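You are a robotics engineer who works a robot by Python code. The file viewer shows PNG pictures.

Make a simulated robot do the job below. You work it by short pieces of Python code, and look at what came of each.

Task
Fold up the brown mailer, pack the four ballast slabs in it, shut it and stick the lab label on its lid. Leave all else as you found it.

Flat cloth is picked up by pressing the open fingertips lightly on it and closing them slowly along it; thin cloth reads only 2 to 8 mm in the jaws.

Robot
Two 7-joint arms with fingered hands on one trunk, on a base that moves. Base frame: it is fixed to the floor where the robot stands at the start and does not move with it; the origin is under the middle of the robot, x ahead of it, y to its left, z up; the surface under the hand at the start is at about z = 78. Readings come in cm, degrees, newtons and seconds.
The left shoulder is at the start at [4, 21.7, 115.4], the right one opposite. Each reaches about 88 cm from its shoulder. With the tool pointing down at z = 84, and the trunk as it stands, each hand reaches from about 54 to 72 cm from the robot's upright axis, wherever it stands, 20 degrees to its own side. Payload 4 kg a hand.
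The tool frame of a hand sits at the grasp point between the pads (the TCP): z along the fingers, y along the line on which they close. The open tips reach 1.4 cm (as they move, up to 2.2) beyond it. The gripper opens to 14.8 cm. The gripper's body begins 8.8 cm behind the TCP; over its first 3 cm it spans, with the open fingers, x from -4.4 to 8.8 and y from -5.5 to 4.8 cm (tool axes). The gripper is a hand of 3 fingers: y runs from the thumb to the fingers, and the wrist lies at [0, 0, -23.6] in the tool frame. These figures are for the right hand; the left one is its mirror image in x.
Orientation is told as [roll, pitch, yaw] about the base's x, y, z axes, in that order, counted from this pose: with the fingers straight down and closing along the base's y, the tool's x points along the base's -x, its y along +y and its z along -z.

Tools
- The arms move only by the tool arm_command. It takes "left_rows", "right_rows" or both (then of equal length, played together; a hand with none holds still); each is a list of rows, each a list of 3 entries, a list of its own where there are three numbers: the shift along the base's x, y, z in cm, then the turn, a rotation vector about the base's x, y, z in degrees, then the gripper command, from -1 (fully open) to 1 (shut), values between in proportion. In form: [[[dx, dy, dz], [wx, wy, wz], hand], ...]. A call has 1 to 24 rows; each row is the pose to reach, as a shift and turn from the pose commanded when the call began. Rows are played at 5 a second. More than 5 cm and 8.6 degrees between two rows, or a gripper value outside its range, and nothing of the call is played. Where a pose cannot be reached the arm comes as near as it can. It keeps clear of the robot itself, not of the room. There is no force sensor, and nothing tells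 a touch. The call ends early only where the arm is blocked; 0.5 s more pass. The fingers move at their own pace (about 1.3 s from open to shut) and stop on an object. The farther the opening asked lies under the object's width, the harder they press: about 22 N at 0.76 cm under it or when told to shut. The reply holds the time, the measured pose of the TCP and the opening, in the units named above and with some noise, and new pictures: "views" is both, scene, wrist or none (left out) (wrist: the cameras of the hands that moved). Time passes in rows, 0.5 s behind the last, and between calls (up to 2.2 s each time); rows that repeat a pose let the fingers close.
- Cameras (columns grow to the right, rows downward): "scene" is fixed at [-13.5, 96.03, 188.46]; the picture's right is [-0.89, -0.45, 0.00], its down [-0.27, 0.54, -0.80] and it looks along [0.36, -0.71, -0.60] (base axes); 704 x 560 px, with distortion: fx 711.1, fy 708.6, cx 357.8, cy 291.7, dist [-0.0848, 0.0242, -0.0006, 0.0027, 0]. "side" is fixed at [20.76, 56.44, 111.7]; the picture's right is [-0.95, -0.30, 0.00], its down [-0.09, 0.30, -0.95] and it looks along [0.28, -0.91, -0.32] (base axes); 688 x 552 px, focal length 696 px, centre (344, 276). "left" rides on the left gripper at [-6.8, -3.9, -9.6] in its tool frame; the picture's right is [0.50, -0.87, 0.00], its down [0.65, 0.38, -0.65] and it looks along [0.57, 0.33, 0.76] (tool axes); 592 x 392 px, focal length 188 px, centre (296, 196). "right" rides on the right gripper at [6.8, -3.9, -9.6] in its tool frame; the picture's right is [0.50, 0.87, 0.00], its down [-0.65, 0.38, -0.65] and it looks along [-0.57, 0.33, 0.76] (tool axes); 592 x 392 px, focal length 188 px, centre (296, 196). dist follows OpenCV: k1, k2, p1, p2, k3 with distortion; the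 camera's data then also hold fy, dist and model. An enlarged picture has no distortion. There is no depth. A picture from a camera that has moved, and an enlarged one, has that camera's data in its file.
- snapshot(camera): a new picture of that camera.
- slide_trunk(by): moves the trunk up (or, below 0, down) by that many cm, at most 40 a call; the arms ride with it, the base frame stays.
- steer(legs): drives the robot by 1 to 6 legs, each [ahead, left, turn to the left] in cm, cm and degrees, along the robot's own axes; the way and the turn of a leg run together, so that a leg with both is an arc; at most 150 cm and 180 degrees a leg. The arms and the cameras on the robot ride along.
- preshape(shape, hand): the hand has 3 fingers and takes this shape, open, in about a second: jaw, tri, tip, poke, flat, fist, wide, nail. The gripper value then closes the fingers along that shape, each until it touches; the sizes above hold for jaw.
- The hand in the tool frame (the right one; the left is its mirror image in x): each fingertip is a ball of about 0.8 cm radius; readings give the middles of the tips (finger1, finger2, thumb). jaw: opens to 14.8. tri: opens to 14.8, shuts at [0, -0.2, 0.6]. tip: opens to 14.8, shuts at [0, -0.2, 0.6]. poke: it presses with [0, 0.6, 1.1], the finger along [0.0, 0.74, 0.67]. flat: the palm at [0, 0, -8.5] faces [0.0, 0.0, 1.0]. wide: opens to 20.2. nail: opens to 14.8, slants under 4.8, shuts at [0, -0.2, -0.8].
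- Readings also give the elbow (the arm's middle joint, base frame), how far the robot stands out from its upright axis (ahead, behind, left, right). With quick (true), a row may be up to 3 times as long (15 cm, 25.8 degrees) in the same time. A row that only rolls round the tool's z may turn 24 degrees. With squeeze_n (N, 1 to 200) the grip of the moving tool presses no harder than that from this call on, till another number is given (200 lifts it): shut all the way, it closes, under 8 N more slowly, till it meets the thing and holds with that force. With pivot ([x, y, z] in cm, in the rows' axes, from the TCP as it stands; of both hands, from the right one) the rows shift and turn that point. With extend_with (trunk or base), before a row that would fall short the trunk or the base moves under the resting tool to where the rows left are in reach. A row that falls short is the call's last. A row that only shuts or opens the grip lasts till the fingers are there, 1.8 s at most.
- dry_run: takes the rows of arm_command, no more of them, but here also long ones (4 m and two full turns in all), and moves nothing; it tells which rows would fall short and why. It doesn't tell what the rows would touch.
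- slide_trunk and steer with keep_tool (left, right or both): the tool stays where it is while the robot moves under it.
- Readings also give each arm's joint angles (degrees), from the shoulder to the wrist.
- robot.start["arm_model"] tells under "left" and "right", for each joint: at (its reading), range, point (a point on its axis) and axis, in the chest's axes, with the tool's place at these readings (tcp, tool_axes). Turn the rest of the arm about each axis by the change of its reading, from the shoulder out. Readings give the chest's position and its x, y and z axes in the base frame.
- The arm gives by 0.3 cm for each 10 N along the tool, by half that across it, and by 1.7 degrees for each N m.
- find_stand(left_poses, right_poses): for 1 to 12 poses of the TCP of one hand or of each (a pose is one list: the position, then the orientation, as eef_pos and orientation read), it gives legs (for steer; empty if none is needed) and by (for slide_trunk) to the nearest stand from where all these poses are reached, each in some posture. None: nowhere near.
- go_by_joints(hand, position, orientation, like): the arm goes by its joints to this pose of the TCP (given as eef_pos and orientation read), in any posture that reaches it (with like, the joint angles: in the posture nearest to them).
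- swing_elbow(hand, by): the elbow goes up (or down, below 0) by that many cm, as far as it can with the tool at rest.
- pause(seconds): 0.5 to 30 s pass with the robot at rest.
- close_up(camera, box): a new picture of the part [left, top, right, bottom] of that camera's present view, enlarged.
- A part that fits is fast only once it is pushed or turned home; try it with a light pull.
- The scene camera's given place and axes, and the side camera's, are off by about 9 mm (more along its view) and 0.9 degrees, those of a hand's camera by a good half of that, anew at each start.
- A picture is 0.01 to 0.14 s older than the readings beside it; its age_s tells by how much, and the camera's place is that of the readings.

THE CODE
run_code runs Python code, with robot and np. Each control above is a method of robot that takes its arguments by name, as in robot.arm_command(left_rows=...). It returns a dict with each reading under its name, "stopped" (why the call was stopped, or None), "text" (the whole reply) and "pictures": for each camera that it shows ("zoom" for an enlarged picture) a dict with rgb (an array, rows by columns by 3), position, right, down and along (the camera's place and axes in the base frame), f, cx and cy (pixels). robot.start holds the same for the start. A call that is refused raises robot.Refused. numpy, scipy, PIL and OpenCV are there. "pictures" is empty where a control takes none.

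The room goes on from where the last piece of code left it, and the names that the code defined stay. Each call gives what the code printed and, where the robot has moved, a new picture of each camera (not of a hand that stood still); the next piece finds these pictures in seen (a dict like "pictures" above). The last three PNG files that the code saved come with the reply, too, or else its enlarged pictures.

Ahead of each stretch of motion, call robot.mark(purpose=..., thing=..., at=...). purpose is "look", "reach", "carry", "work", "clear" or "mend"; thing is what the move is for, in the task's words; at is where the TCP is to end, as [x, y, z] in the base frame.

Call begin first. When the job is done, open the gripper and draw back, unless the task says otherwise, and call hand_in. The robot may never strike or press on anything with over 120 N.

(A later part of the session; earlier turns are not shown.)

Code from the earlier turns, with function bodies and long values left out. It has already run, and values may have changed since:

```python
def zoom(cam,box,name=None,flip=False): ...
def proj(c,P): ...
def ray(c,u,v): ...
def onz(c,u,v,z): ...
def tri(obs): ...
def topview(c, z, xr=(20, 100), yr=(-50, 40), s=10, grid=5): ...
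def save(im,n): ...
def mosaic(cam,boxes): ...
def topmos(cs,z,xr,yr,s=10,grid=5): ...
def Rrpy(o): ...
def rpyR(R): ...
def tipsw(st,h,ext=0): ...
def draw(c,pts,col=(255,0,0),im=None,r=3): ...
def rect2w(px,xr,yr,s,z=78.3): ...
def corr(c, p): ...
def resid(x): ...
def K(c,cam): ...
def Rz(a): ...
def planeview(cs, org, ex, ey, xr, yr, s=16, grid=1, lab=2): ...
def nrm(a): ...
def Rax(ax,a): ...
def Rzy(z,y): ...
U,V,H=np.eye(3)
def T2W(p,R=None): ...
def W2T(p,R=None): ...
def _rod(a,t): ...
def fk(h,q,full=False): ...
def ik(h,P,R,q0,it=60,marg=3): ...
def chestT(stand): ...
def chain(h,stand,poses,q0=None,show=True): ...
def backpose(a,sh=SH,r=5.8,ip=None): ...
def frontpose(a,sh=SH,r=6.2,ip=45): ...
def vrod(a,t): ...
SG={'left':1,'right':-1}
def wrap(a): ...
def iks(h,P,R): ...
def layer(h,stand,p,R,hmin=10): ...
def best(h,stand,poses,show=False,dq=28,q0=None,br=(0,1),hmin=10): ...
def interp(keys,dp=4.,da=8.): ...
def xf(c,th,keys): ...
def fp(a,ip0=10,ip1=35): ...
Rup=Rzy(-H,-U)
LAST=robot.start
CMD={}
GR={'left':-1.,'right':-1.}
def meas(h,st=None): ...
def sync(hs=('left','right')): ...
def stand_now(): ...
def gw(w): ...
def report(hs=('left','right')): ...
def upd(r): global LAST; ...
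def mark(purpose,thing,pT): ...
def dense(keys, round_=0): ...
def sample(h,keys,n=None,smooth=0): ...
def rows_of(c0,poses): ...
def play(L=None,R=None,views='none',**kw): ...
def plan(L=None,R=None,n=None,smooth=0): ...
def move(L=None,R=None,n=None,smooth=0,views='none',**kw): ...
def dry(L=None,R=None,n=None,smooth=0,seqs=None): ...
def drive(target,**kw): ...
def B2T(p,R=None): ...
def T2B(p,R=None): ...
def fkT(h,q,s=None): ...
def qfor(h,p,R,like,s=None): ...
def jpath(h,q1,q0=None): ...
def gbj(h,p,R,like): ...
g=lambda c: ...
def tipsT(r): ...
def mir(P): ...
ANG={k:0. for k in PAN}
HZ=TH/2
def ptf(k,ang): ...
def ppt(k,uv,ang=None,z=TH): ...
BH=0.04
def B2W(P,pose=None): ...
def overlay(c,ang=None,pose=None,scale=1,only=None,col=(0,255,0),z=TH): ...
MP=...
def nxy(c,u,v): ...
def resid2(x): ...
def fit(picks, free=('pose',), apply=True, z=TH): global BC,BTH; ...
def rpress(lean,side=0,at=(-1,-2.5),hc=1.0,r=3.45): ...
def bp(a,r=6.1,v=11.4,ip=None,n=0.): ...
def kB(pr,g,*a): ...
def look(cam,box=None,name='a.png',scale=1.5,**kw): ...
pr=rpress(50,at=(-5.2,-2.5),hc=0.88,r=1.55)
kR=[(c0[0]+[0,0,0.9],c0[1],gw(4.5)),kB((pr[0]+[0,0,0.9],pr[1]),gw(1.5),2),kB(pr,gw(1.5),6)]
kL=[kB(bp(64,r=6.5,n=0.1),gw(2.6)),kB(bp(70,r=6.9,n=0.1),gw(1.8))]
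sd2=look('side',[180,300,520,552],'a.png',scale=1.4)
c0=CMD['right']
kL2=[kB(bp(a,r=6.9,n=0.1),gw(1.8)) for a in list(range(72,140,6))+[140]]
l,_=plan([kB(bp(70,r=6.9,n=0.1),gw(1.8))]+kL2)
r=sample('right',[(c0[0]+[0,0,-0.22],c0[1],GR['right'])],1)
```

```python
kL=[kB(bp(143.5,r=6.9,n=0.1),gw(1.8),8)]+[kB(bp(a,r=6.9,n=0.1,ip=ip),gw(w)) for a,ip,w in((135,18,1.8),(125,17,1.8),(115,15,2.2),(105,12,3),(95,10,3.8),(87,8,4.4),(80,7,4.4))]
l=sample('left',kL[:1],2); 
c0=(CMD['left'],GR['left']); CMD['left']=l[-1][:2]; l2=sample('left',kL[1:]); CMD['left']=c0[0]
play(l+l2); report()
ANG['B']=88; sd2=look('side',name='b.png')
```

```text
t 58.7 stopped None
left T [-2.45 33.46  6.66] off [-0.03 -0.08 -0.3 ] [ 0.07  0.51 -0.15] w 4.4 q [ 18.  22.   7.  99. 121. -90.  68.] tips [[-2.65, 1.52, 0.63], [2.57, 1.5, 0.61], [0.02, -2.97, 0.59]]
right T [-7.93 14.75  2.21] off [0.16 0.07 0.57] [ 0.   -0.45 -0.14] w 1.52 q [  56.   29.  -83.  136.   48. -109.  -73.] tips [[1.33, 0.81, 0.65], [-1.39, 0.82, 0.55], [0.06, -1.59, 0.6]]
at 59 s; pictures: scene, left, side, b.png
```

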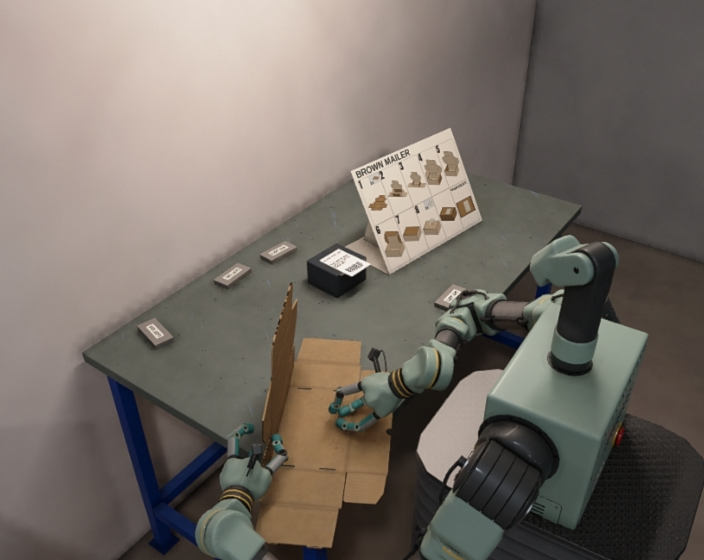

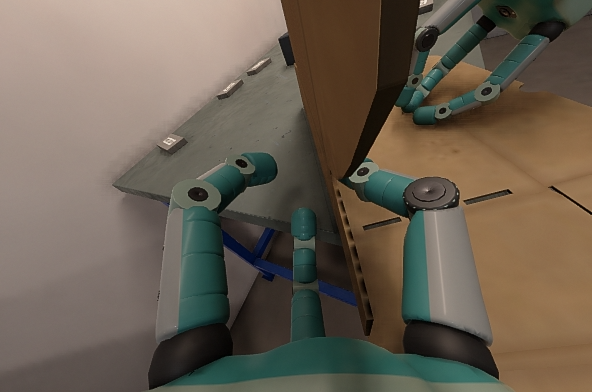

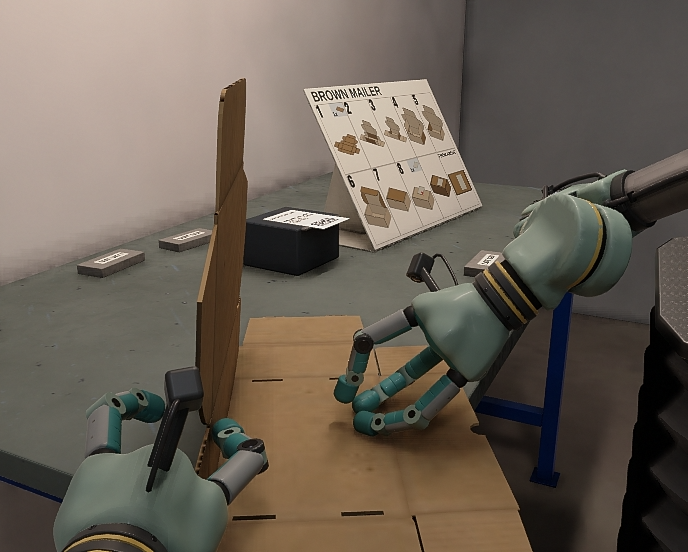

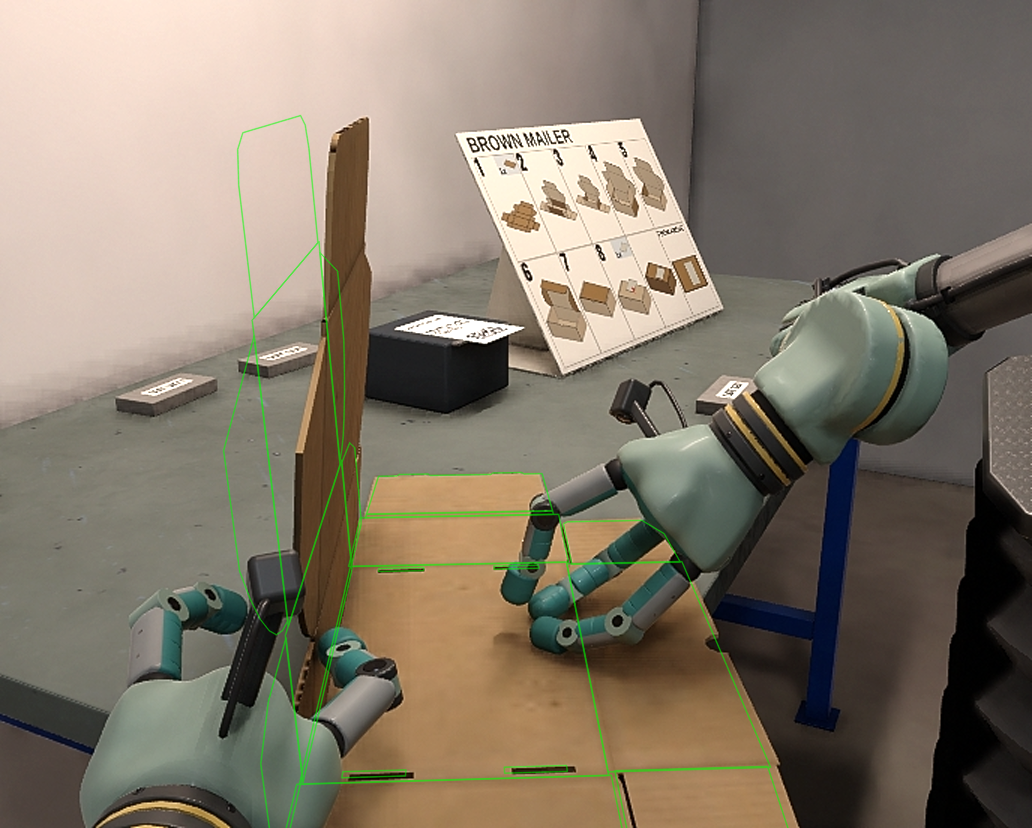

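```python
fit([(sd2,1.5,'base',MP[k],px) for k,px in(('sBL',(380,776)),('sFL',(544,769)),('sBR',(402,571)),('fL',(778,766)),('riB',(372,477)))],('pose',))
fit([(sd2,1.5,'lid',(30.9,10.67),(327,321)),(sd2,1.5,'lid',(30.9,-10.67),(365,243)),(sd2,1.5,'wL',(27.63,18.06),(303,454)),(sd2,1.5,'eBR',(15.45,-16.23),(361,446))],('B','lid'))
zoom('side',[185,385,285,485],'a.png'); zoom('right',[80,150,200,260],'b.png'); look('left',[260,120,420,350],'c.png')
```

```text
pose [-4.97 19.33 29.76] {} res [0.09 0.05 0.14 0.08 0.12]
pose [-4.97 19.33 29.76] {'B': np.float64(95.4), 'lid': np.float64(-0.5)} res [0.09 0.07 0.04 0.1 ]
at 59 s; pictures: a.png, b.png, c.png
```

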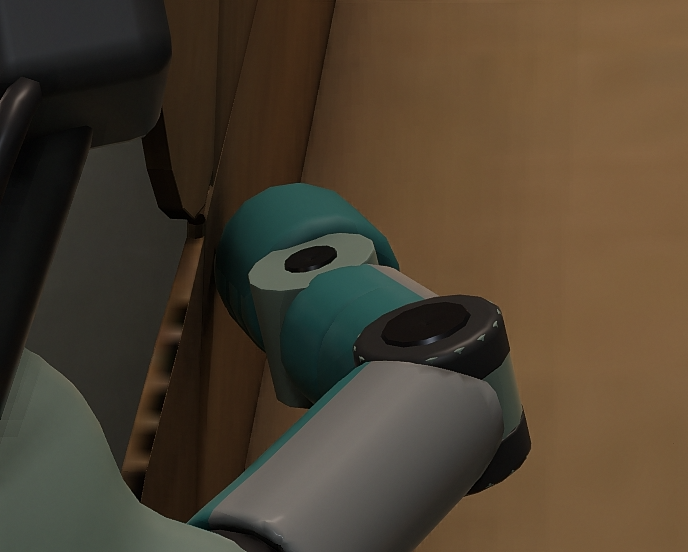

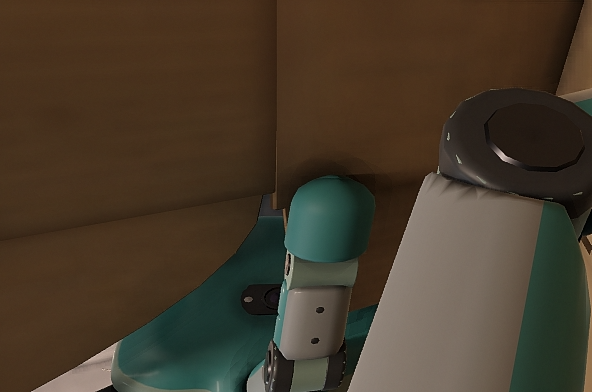

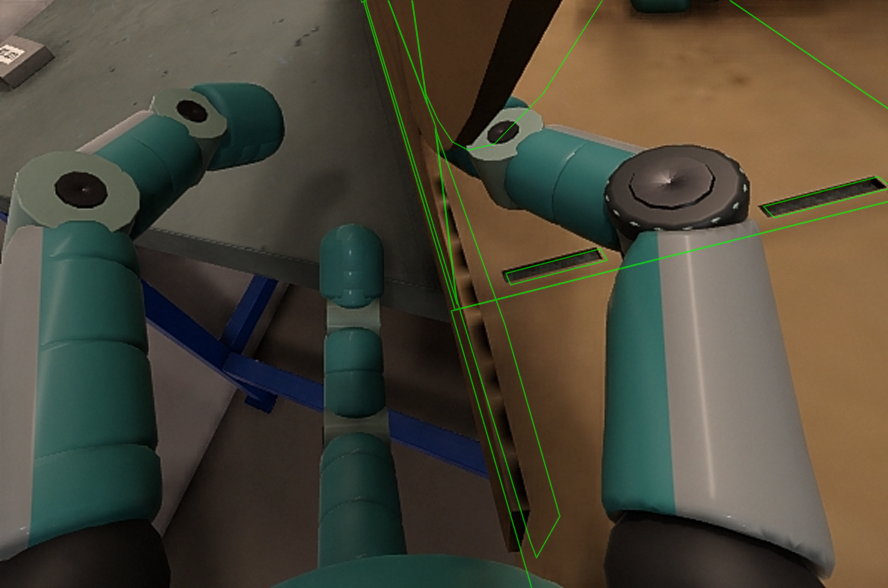

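```python
move([kB(bp(90,r=6.9,n=0.1,ip=7),gw(4.4))],n=2); report(['left'])
sd2=look('side',name='b.png')
```

```text
t 59.5 stopped None
left T [-3.97 33.    6.88] off [-0.01 -0.03 -0.19] [0.07 0.07 0.15] w 4.4 q [ 14.  19.  10. 105. 117. -90.  62.] tips [[-2.65, 1.52, 0.63], [2.57, 1.5, 0.61], [0.02, -2.97, 0.59]]
at 60 s; pictures: scene, left, side, b.png
```

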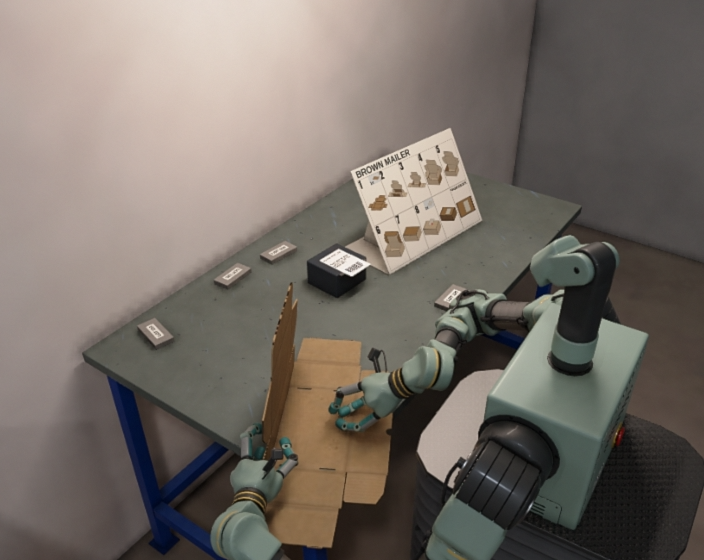

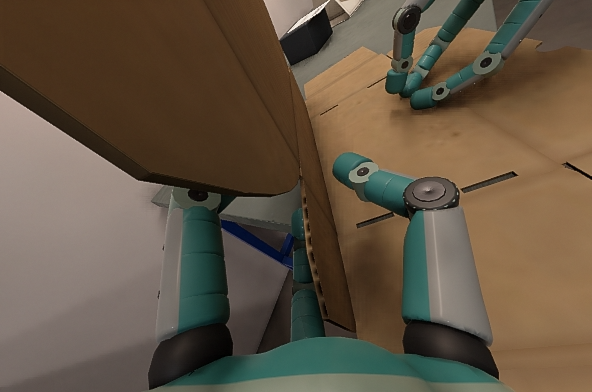

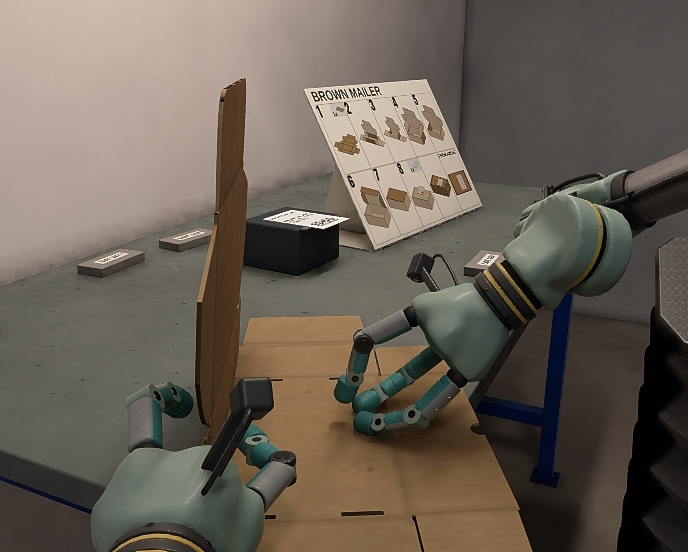

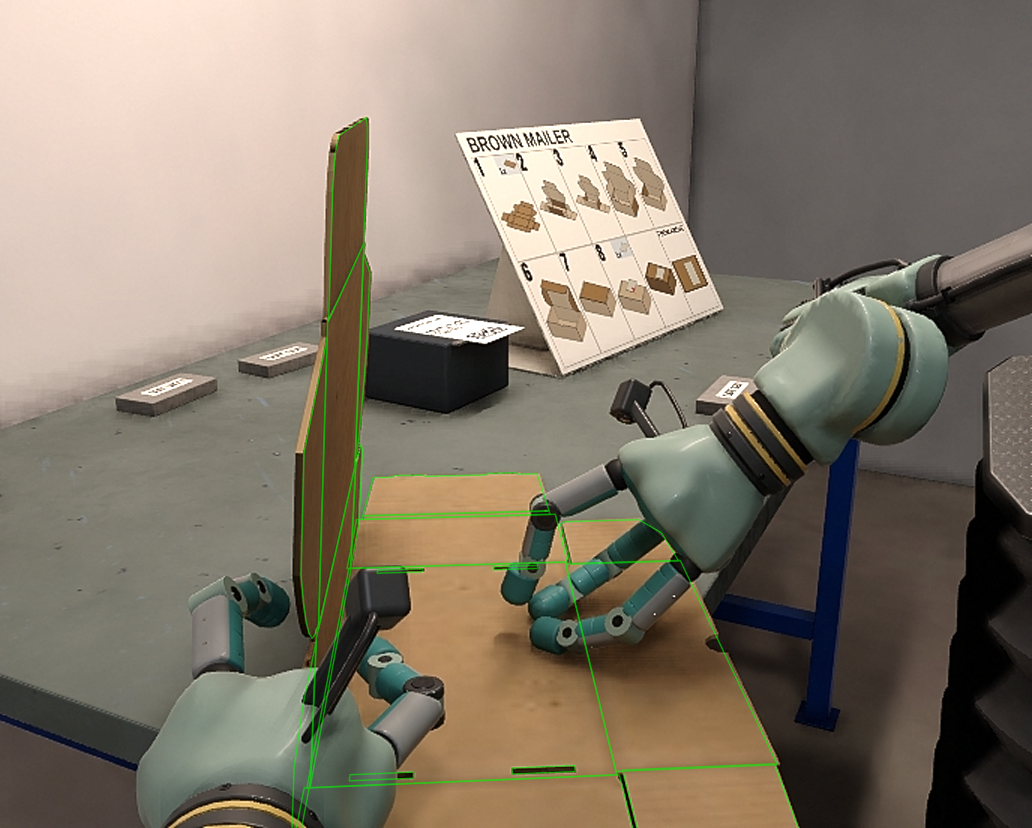

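```python
def fp(a,r=6.9,v=11.4,ip=None,n=0.,roll=None):
    ip=min(a/90,1)*25 if ip is None else ip
    Ra=Rax(V,a); e=Ra@-U; nn=Ra@H
    Rr=Rax(V,a if roll is None else roll)
    return np.array([-7.65,v,BH+HZ])+r*e+(n-HZ)*nn, Rzy(-V*np.cos(np.radians(ip))-(Rr@-U)*np.sin(np.radians(ip)),Rr@H)
def BT(keys): return [B2T(*k[:2]) for k in keys]
k_out=[bp(90,r=6.9,ip=7),bp(90,r=7.2,v=23,ip=7),([-14.5,24,7],fp(0)[1]),fp(0,v=21.5)]
k_f=[fp(0,v=21.5)]+[fp(a) for a in(0,45,90,139,90)]
Rear=fp(90)[1]
k_e=[fp(90),([-7,17,5.5],Rear),([-2,9,5.5],Rear),([0,22,6],Rear),([9,22,6],Rear),([7.5,17,5.5],Rear),([2,9,5.5],Rear),([0,18,6],Rear)]
k_s=[([0,18,6],Rear),([0,32,5],Rzy(-V-.5*H,H+U)),([0,26,-4],Rzy(-V-.3*H,H)),([0,24,9],Rzy(-V-H*.9,H)),([0,14,14],Rzy(-H,-V)),([0,11,4],Rzy(-H,-V))]
def pedclear(s,poses,h='left'):
    m=99
    for p,R in poses:
        for q in([0,0,0],[0,0,-12],[0,0,-20],[-SG[h]*7.5,-4.2,-10]):
            x=p+R@q; m=min(m,np.hypot(x[0]-s[0],x[1]-s[1])-24-(5 if q[0]==0 else 2))
    return m
A=[interp(BT(k),5,12) for k in(k_out[1:]+k_f[1:],k_e,k_s)]; Rv=[B2T([1.8,-2.5,1.5],Rup)]
res=[]
for u in(-57,-60,-63,-66):
  for v in(8,12,16,20):
    for hd in(3,15):
      for z in(104,108.4,114):
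        s=[u,v,hd,z]; sc=[int(best('right',s,Rv,br=(1,))),int(pedclear(s,A[0])*3)]
        if min(sc)>5: sc+=[int(best('left',s,X,dq=35,br=(1,))) for X in A]
        res.append((min(sc),s,sc))
res.sort(key=lambda r:-r[0])
for r in res[:14]: print(r)
```

```text
(26, [-66, 8, 15, 108.4], [26, 28, 27, 39, 31])
(23, [-66, 8, 15, 104], [27, 28, 23, 36, 25])
(23, [-66, 12, 15, 108.4], [34, 23, 26, 36, 31])
(23, [-66, 12, 15, 114], [33, 23, 24, 40, 30])
(21, [-63, 8, 15, 108.4], [31, 21, 23, 32, 29])
(21, [-63, 8, 15, 114], [30, 21, 22, 37, 34])
(21, [-66, 12, 15, 104], [35, 23, 21, 33, 25])
(20, [-66, 8, 15, 114], [20, 28, 22, 30, 34])
(19, [-66, 16, 15, 104], [41, 19, 20, 30, 25])
(19, [-66, 16, 15, 108.4], [41, 19, 23, 33, 26])
(19, [-66, 16, 15, 114], [40, 19, 20, 39, 25])
(18, [-63, 8, 15, 104], [32, 21, 18, 29, 23])
(16, [-66, 16, 3, 108.4], [16, 19, 17, 24, 29])
(15, [-63, 12, 3, 114], [15, 15, 21, 26, 32])
at 60 s; pictures: none, as the robot has not moved
```

```python
pr=rpress(22,at=(1.0,-2.5),hc=3.0,r=1.55); c0=CMD['right']
kR=[(c0[0]+[0,0,1.8],c0[1],GR['right'],2),kB(pr,GR['right'])]
kL=[kB(bp(92,r=7.3,v=23,n=0.1,ip=7),gw(4.4),1.3)]
mark('clear','brown mailer',kL[-1][0])
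move(kL,kR,smooth=0.7); report()
mark('reach','brown mailer',B2T(fp(0,v=21.5)[0]))
drive([-66,10,15],keep_tool='right'); sync(); report()
print(T2B(CMD['left'][0]),T2B(CMD['right'][0]))
sd2=look('side',name='b.png')
```

```text
t 61.3 stopped None
left T [-9.79 42.99  7.27] off [ 0.15  0.01 -0.19] [-0.34  0.2   0.35] w 4.4 q [  5.  30.  20. 104. 134. -94.  56.] tips [[-2.65, 1.52, 0.63], [2.57, 1.5, 0.61], [0.02, -2.97, 0.59]]
right T [-2.42 17.95  3.86] off [0.01 0.04 0.01] [-0.1   0.17  0.15] w 1.47 q [  75.   18.  -78.  106.   93. -108.  -88.] tips [[1.4, 0.82, 0.57], [-1.39, 0.82, 0.55], [0.06, -1.59, 0.6]]
[np.float64(-65.82425517627667), np.float64(9.764616679557767), np.float64(14.612706704953155), 108.23] None
t 64.5 stopped None
left T [-28.71  47.13   7.23] off [0. 0. 0.] [0. 0. 0.] w 4.4 q [  5.  30.  21. 104. 134. -95.  56.] tips [[-2.65, 1.52, 0.63], [2.57, 1.5, 0.61], [0.02, -2.97, 0.59]]
right T [-2.29 17.94  3.79] off [0. 0. 0.] [0. 0. 0.] w 1.47 q [  74.   22.  -71.   85.   90. -101. -106.] tips [[1.4, 0.82, 0.57], [-1.39, 0.82, 0.55], [0.06, -1.59, 0.6]]
[-6.81 35.92  7.23] [ 1.64 -2.55  3.79]
at 65 s; pictures: scene, right, left, side, b.png
```

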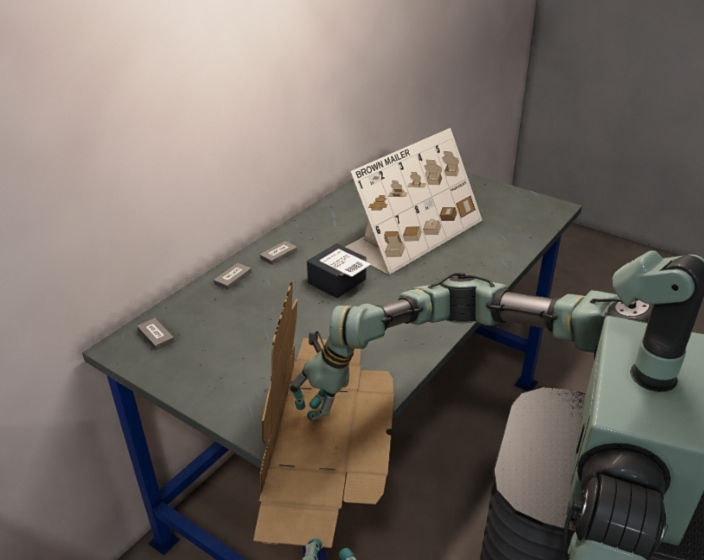

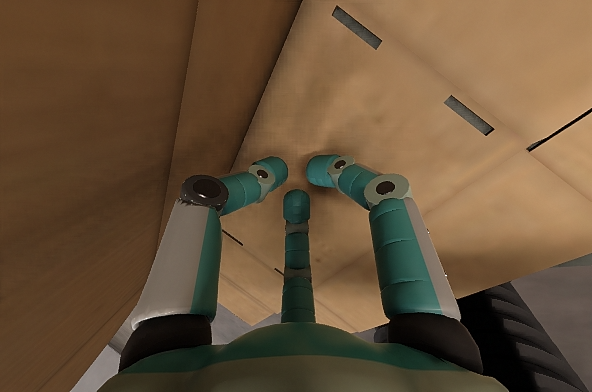

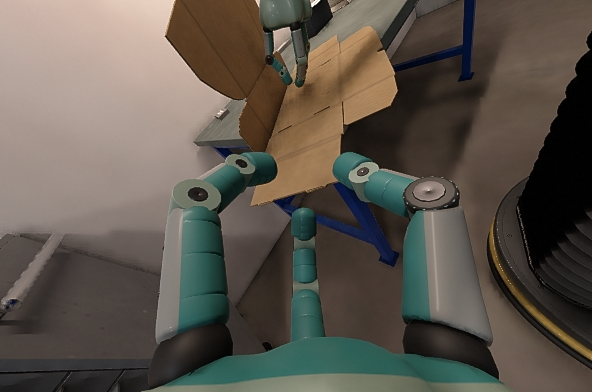

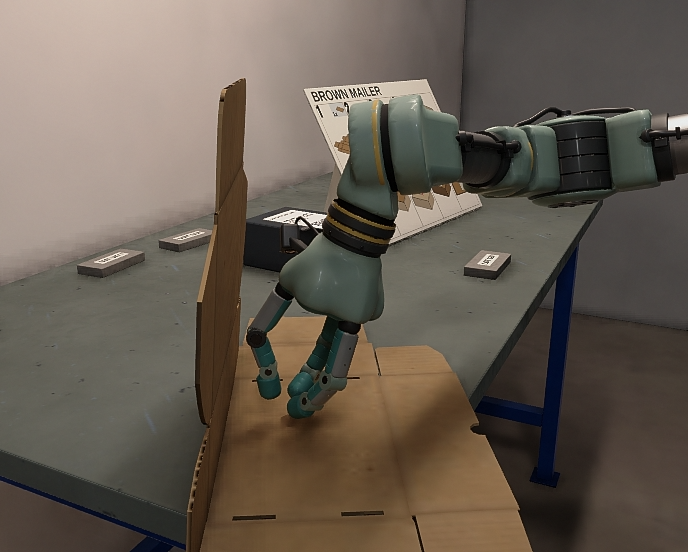

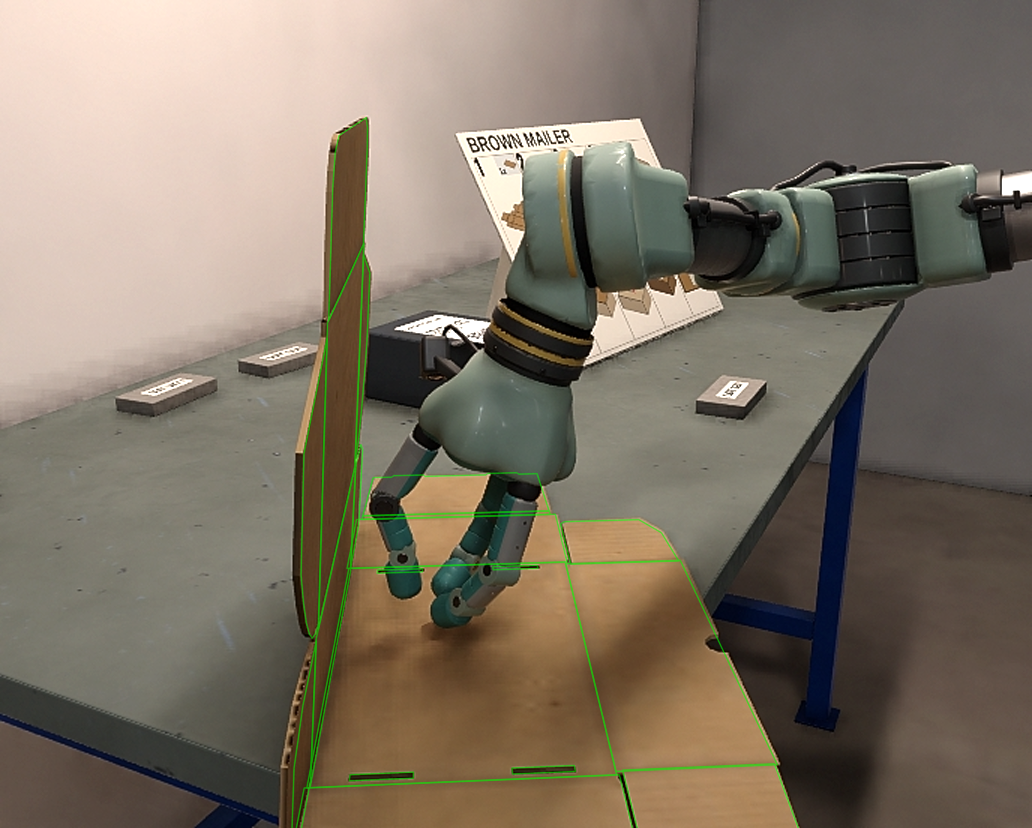

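```python
g=GR['right']
kR=[kB(rpress(10,at=(1.3,-2.5),hc=1.6,r=1.55),g),kB(rpress(9,at=(1.3,-2.5),hc=0.85,r=1.55),g,5),kB(rpress(0,at=(1.3,-2.5),hc=0.6,r=1.55),g,6)]
kL=[kB(([-14.5,30,5.5],fp(25,ip=0)[1]),gw(2.2)),kB(fp(0,v=21.5,n=0.6),gw(2.2),1.3)]
dry(kL,kR,smooth=1)
mark('reach','brown mailer',kL[-1][0])
move(kL,kR,smooth=1); report()
cl=look('left',None,'a.png',2); sd2=look('side',name='b.png')
```

```text
13 rows; every row is in reach
left fingertips at the last pose, as now bent (base frame): [[16.7, 18.0, 80.2], [21.6, 19.8, 80.2], [19.1, 18.9, 75.7]]
right fingertips at the last pose, as now bent (base frame): [[42.7, 1.4, 78.6], [41.7, 4.0, 78.6], [44.4, 3.5, 78.6]]
t 68.4 stopped None
left T [-28.22  30.73   0.79] off [ 0.05 -0.04  0.15] [ 0.14 -0.04 -0.05] w 2.17 q [   3.    9.   13.  104.  130. -104.  -38.] tips [[-1.6, 0.85, 0.51], [1.71, 1.02, 0.67], [-0.06, -1.93, 0.66]]
right T [-1.88 18.14  1.77] off [ 0.05 -0.05  0.57] [-0.07 -0.27 -0.15] w 1.53 q [  79.    7.  -73.   48.  109. -115. -118.] tips [[1.28, 0.81, 0.59], [-1.32, 0.83, 0.63], [-0.01, -1.48, 0.62]]
at 68 s; pictures: scene, right, left, side, a.png, b.png
```

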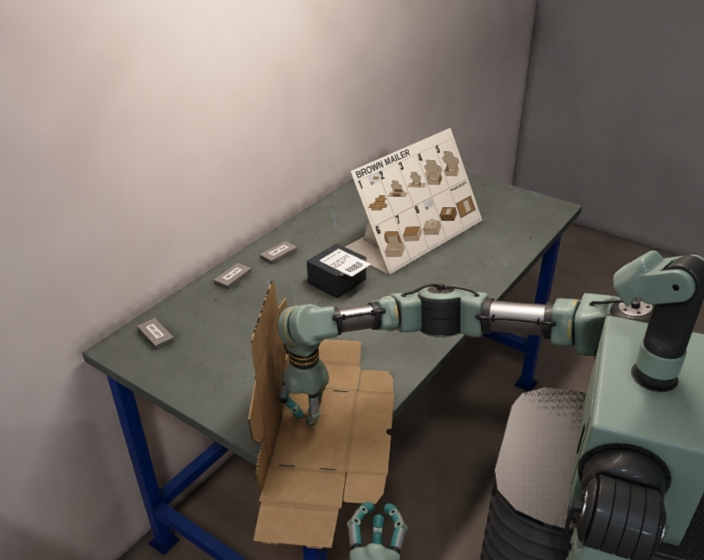

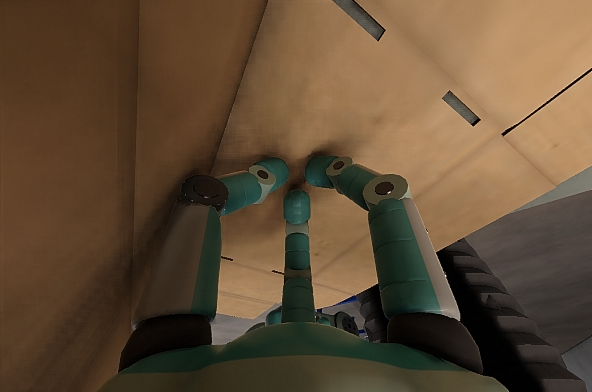

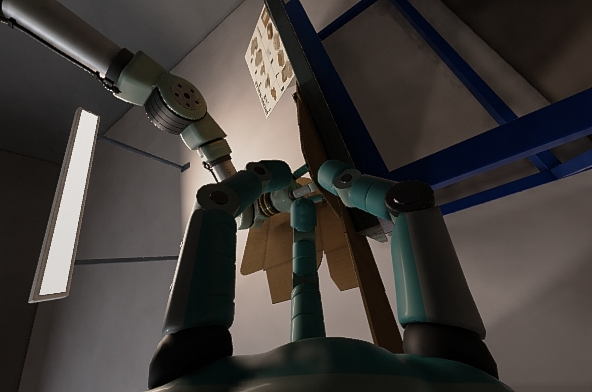

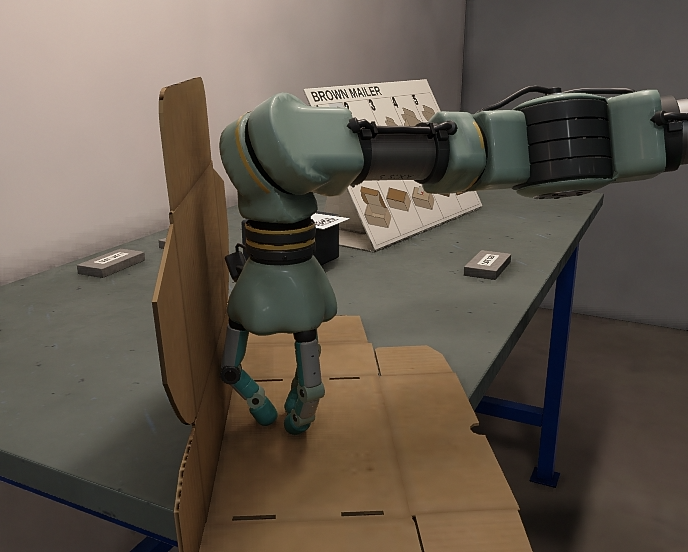

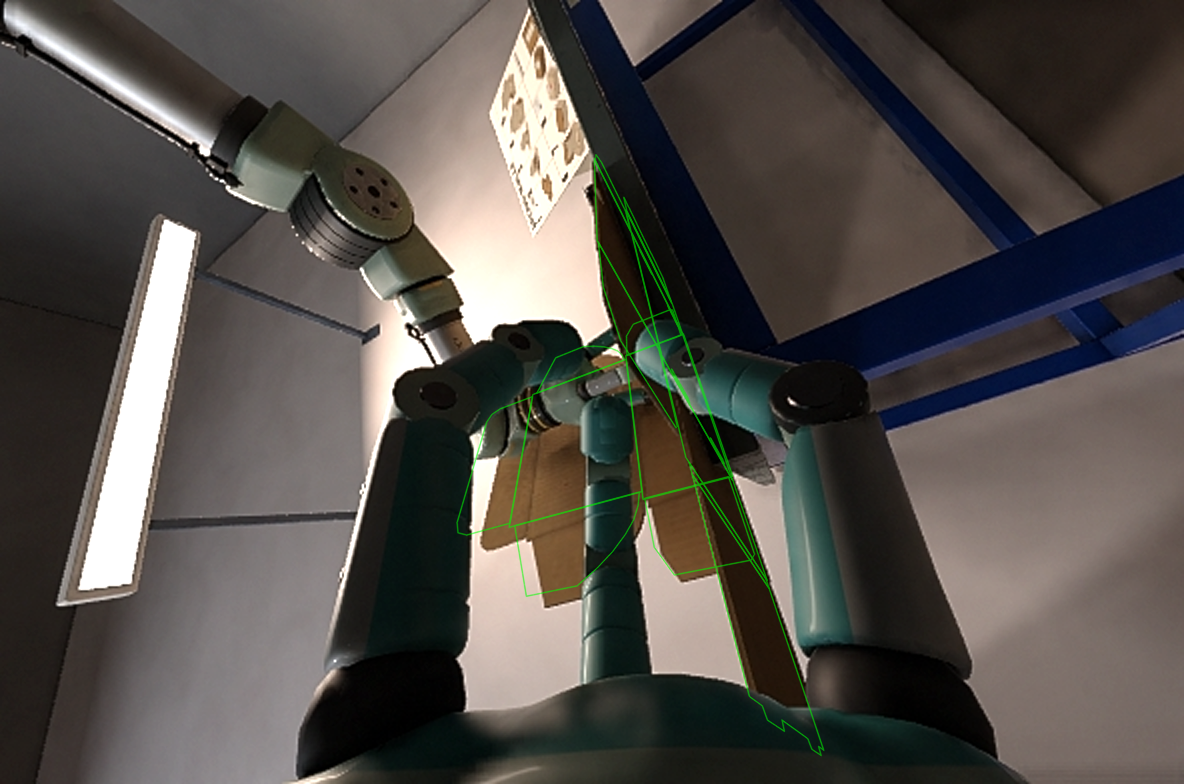

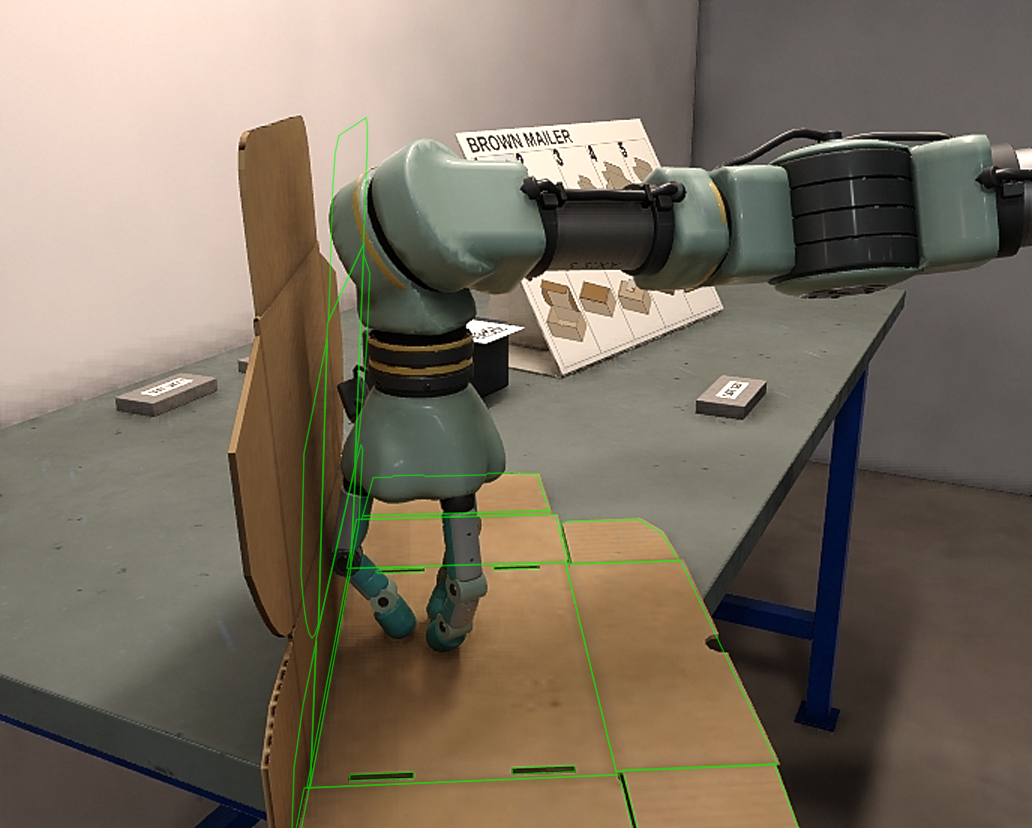

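```python
g=gw(2.2)
kL=[kB(fp(0,v=13,n=0.55),g,1.4),kB(fp(0,n=0.7),g,2)]+[kB(fp(a,n=1.05),g) for a in list(range(6,134,6))+[135]]
dry(kL)
mark('work','brown mailer',kL[-1][0])
move(kL); report()
ANG['B']=88; ANG['lid']=0; ANG['F']=133; sd1=look('side',[150,250,530,552],'a.png',1.5); cr=look('right',None,'b.png',2)
```

```text
23 rows; every row is in reach
left fingertips at the last pose, as now bent (base frame): [[36.0, 13.9, 82.7], [33.6, 14.4, 80.5], [32.9, 13.4, 83.6]]
t 73.6 stopped None
left T [-12.44  28.04   4.74] off [ 0.02 -0.14  0.35] [-0.33 -0.22 -0.21] w 2.17 q [  44.   18.  -23.   68.  132. -102.   97.] tips [[-1.6, 0.85, 0.51], [1.71, 1.02, 0.67], [0.06, -2.06, 0.61]]
right T [-1.96 18.26  1.94] off [-0.03  0.07  0.74] [ 0.06 -0.31 -0.05] w 1.48 q [  79.    7.  -73.   49.  109. -115. -118.] tips [[1.44, 0.8, 0.58], [-1.32, 0.68, 0.6], [-0.02, -1.59, 0.62]]
at 74 s; pictures: scene, left, side, a.png, b.png
```

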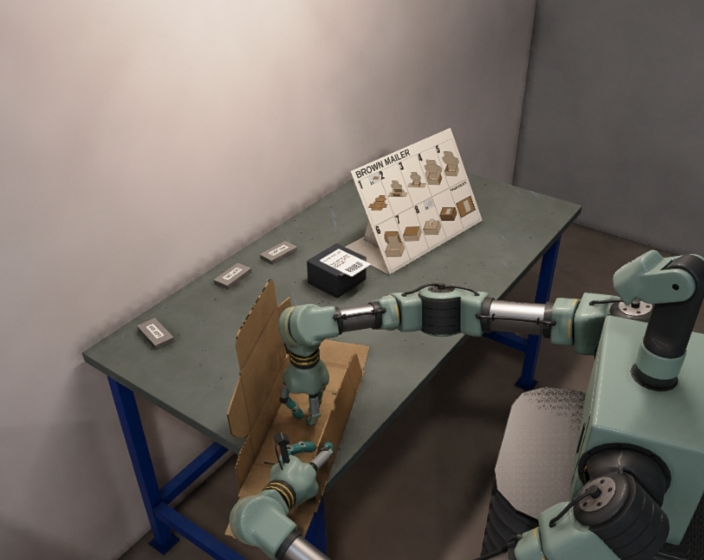

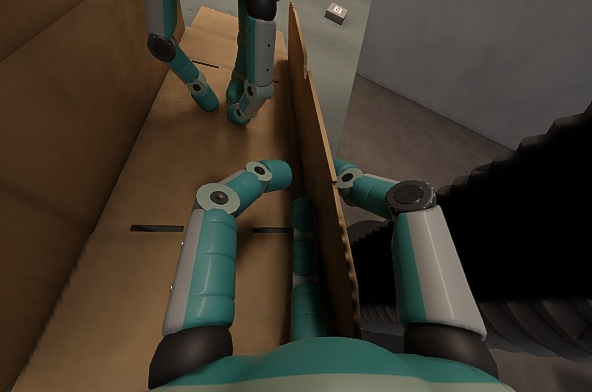

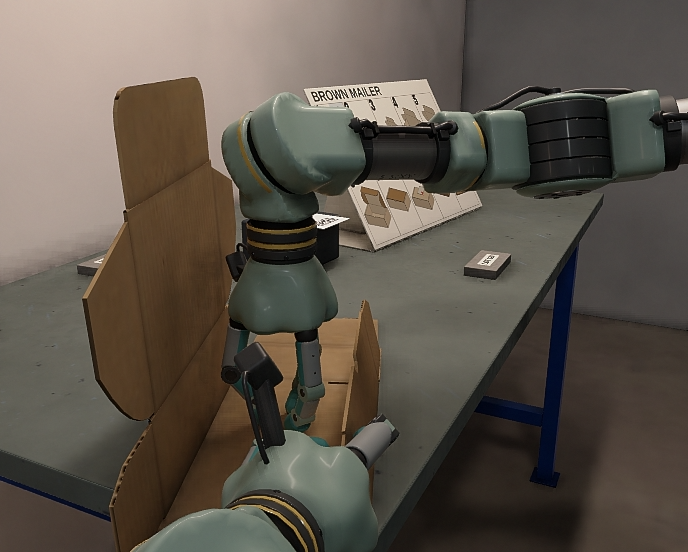

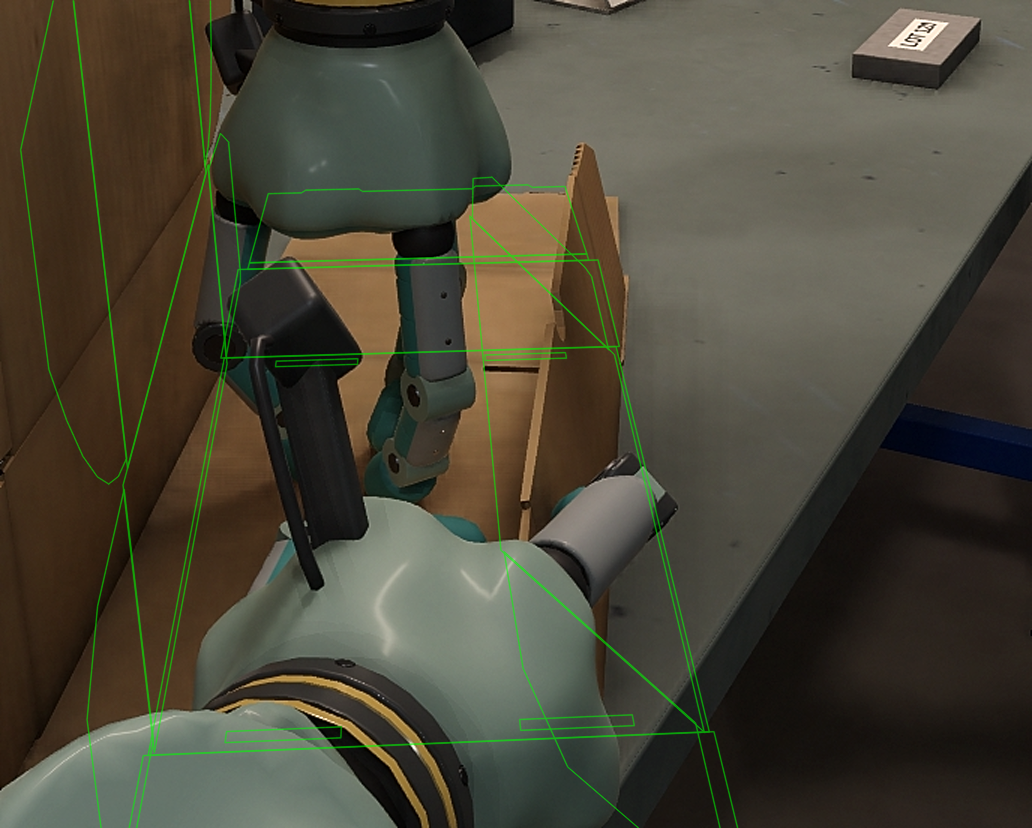

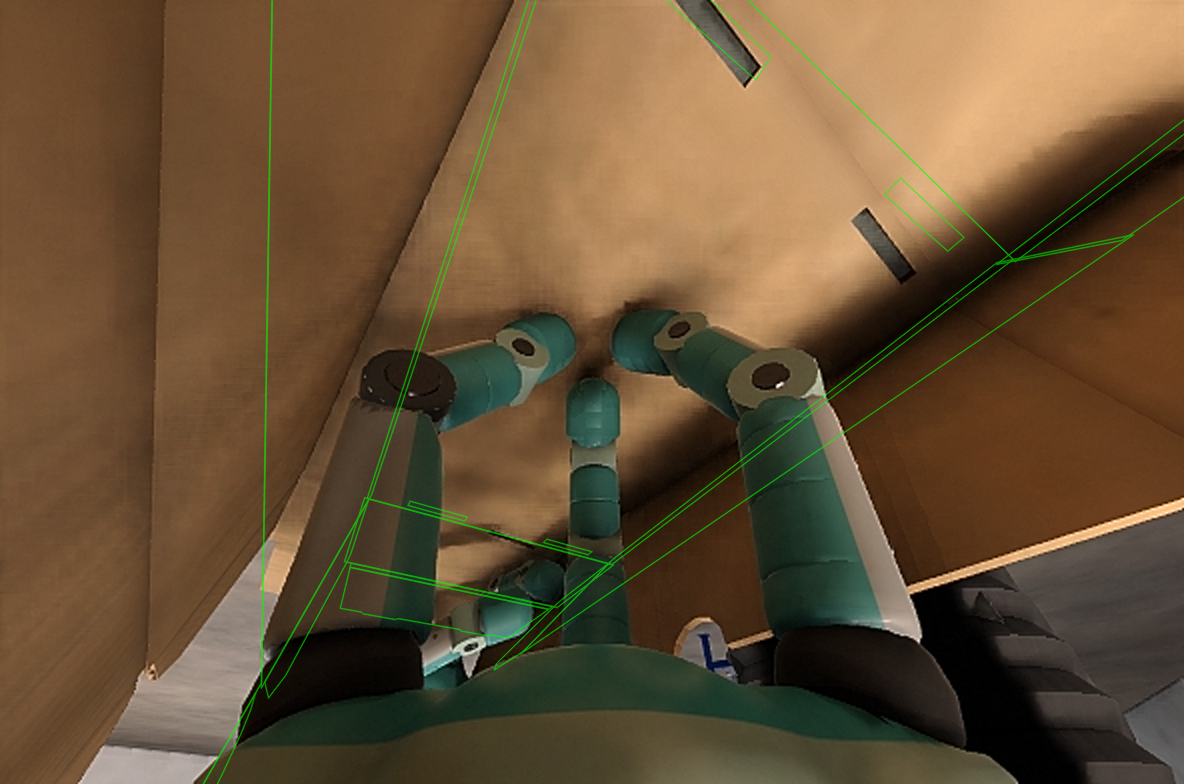

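```python
cl=K(seen['left'],'left'); sd=K(seen['side'],'side')
fit([(cr,2,'base',(2.47,-10.93),(745,87)),(cr,2,'base',(2.47,-11.4),(761,67)),(cr,2,'base',(-2.47,-10.93),(852,219)),(cr,2,'base',(-5.62,-11.4),(915,272)),
 (sd1,1.5,'iR',(-7.06,-28.87),(618,197)),(cl,1,'base',(5.62,10.93),(135,225)),(cl,1,'base',(2.47,11.4),(183,232)),(cl,1,'base',(-2.47,10.93),(253,228)),(cl,1,'iR',(7.06,-28.87),(201,5)),
 (sd1,1.5,'F',(-15.88,11.53),(521,503)),(sd1,1.5,'eFR',(-15.45,-16.23),(575,148)),(cl,1,'F',(-15.88,11.53),(333,181)),(cl,1,'F',(-15.88,-11.53),(294,7)),
 (sd,1,'lid',(30.9,10.67),(127,209)),(sd,1,'wL',(27.63,18.06),(86,299)),(sd,1,'B',(15.92,11.53),(148,424))],('pose','F','B'))
save(overlay(cl,scale=2),'a.png'); save(overlay(sd,scale=1.5),'b.png')
def tipsB(h,st=None):
    st=st or LAST; return np.array([T2B(W2T(t)) for t in tipsw(st,h)])
def inpanel(k,P,ang=None):
    R,t=ptf(k,ANG if ang is None else ang); return (np.asarray(P)-[0,0,BH]-t)@R
print(tipsB('left'),inpanel('F',tipsB('left')),tipsB('right'))
```

```text
pose [-3.8  20.51 21.99] {'F': np.float64(103.0), 'B': np.float64(87.4)} res [0.04 0.06 0.08 0.16 0.14 0.27 0.04 0.12 0.42 0.06 0.22 0.02 0.56 0.26 0.02 0.3 ]
[[-3.58  9.28  5.02]
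 [-5.78 10.24  2.72]
 [-6.79  9.48  5.98]] [[-13.3    9.28   2.99]
 [-10.56  10.24   1.37]
 [-13.51   9.48  -0.34]] [[ 0.27 -4.31  1.36]
 [ 0.01 -1.56  1.33]
 [ 2.44 -2.55  1.33]]
at 74 s; pictures: a.png, b.png
```

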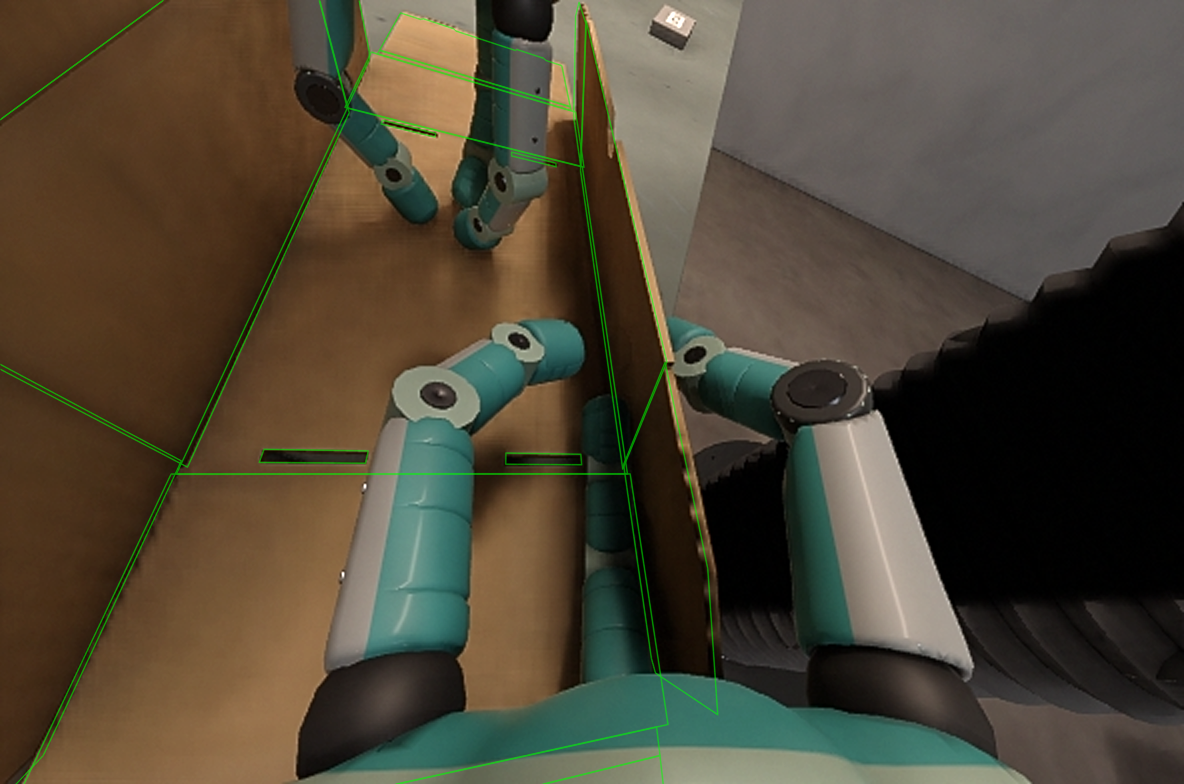

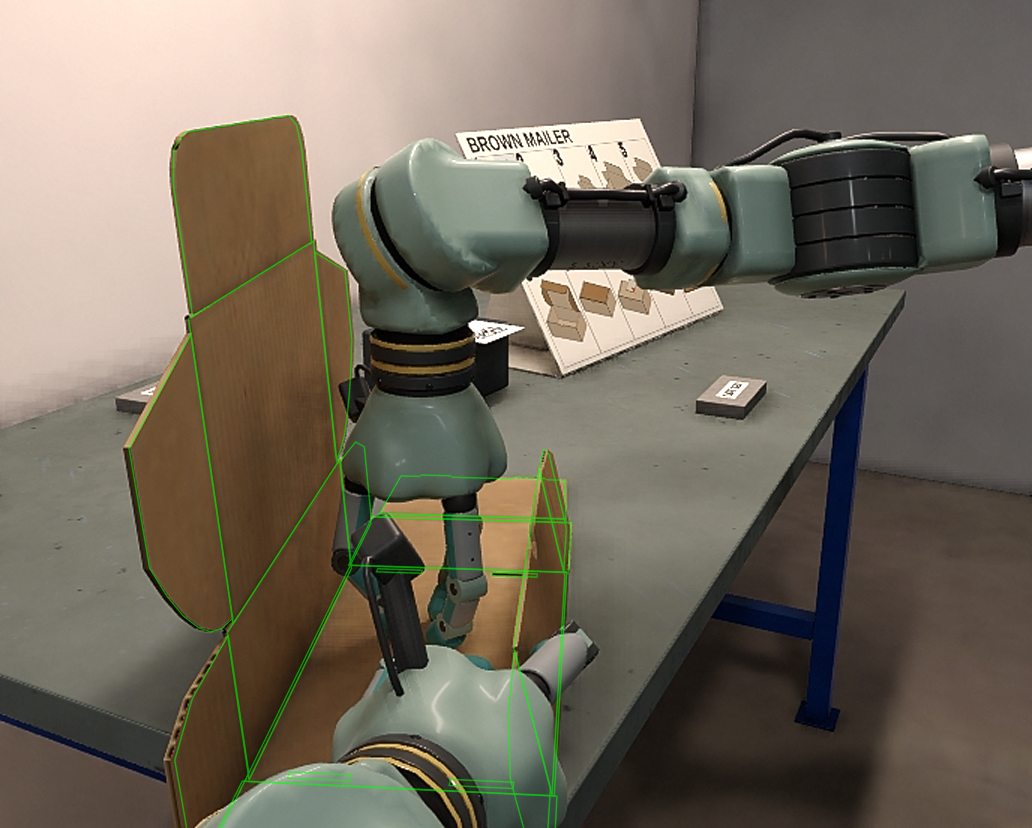

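```python
g=GR['right']; gl=gw(2.2)
kL=[kB(fp(92,r=6.6,v=11,n=0.6,roll=112),gl),kB(fp(76,r=7.1,v=11.3,n=0.5,roll=84),gl),kB(fp(62,r=7.3,v=11.4,n=0.5),gl)]
mark('mend','brown mailer',kL[-1][0])
move(kL)
c0=CMD['right']; pB,RB_=T2B(*c0)
kR=[(c0[0]+[0,0,0.55],c0[1],g,4),kB(rpress(8,at=(0.3,-2.7),hc=1.9,r=1.55),g,4),kB(rpress(8,at=(1.2,2.3),hc=1.9,r=1.55),g,1.5),kB(rpress(7,at=(1.3,2.5),hc=0.8,r=1.55),g,5),kB(rpress(0,at=(1.3,2.5),hc=0.4,r=1.55),g,6)]
move(R=kR); report()
ANG['F']=60; cl=look('left',None,'a.png',2); cr=look('right',None,'b.png',2); sd=look('side',None,'c.png',1.5)
```

```text
t 78.3 stopped None
left T [-18.19  26.99   6.91] off [-0.16 -0.07  0.12] [ 0.12  0.17 -0.24] w 2.24 q [ 23.  11.  -3. 106. 109. -99.  44.] tips [[-1.6, 0.85, 0.51], [1.71, 1.02, 0.67], [0.03, -1.95, 0.62]]
right T [-2.65 23.56  1.83] off [ 0.16 -0.05  0.83] [-0.07 -0.35 -0.17] w 1.6 q [  81.   -3.  -72.   34.  106. -112. -115.] tips [[1.43, 0.84, 0.68], [-1.25, 0.8, 0.51], [0.11, -1.58, 0.54]]
at 78 s; pictures: scene, right, left, side, a.png, b.png, c.png
```

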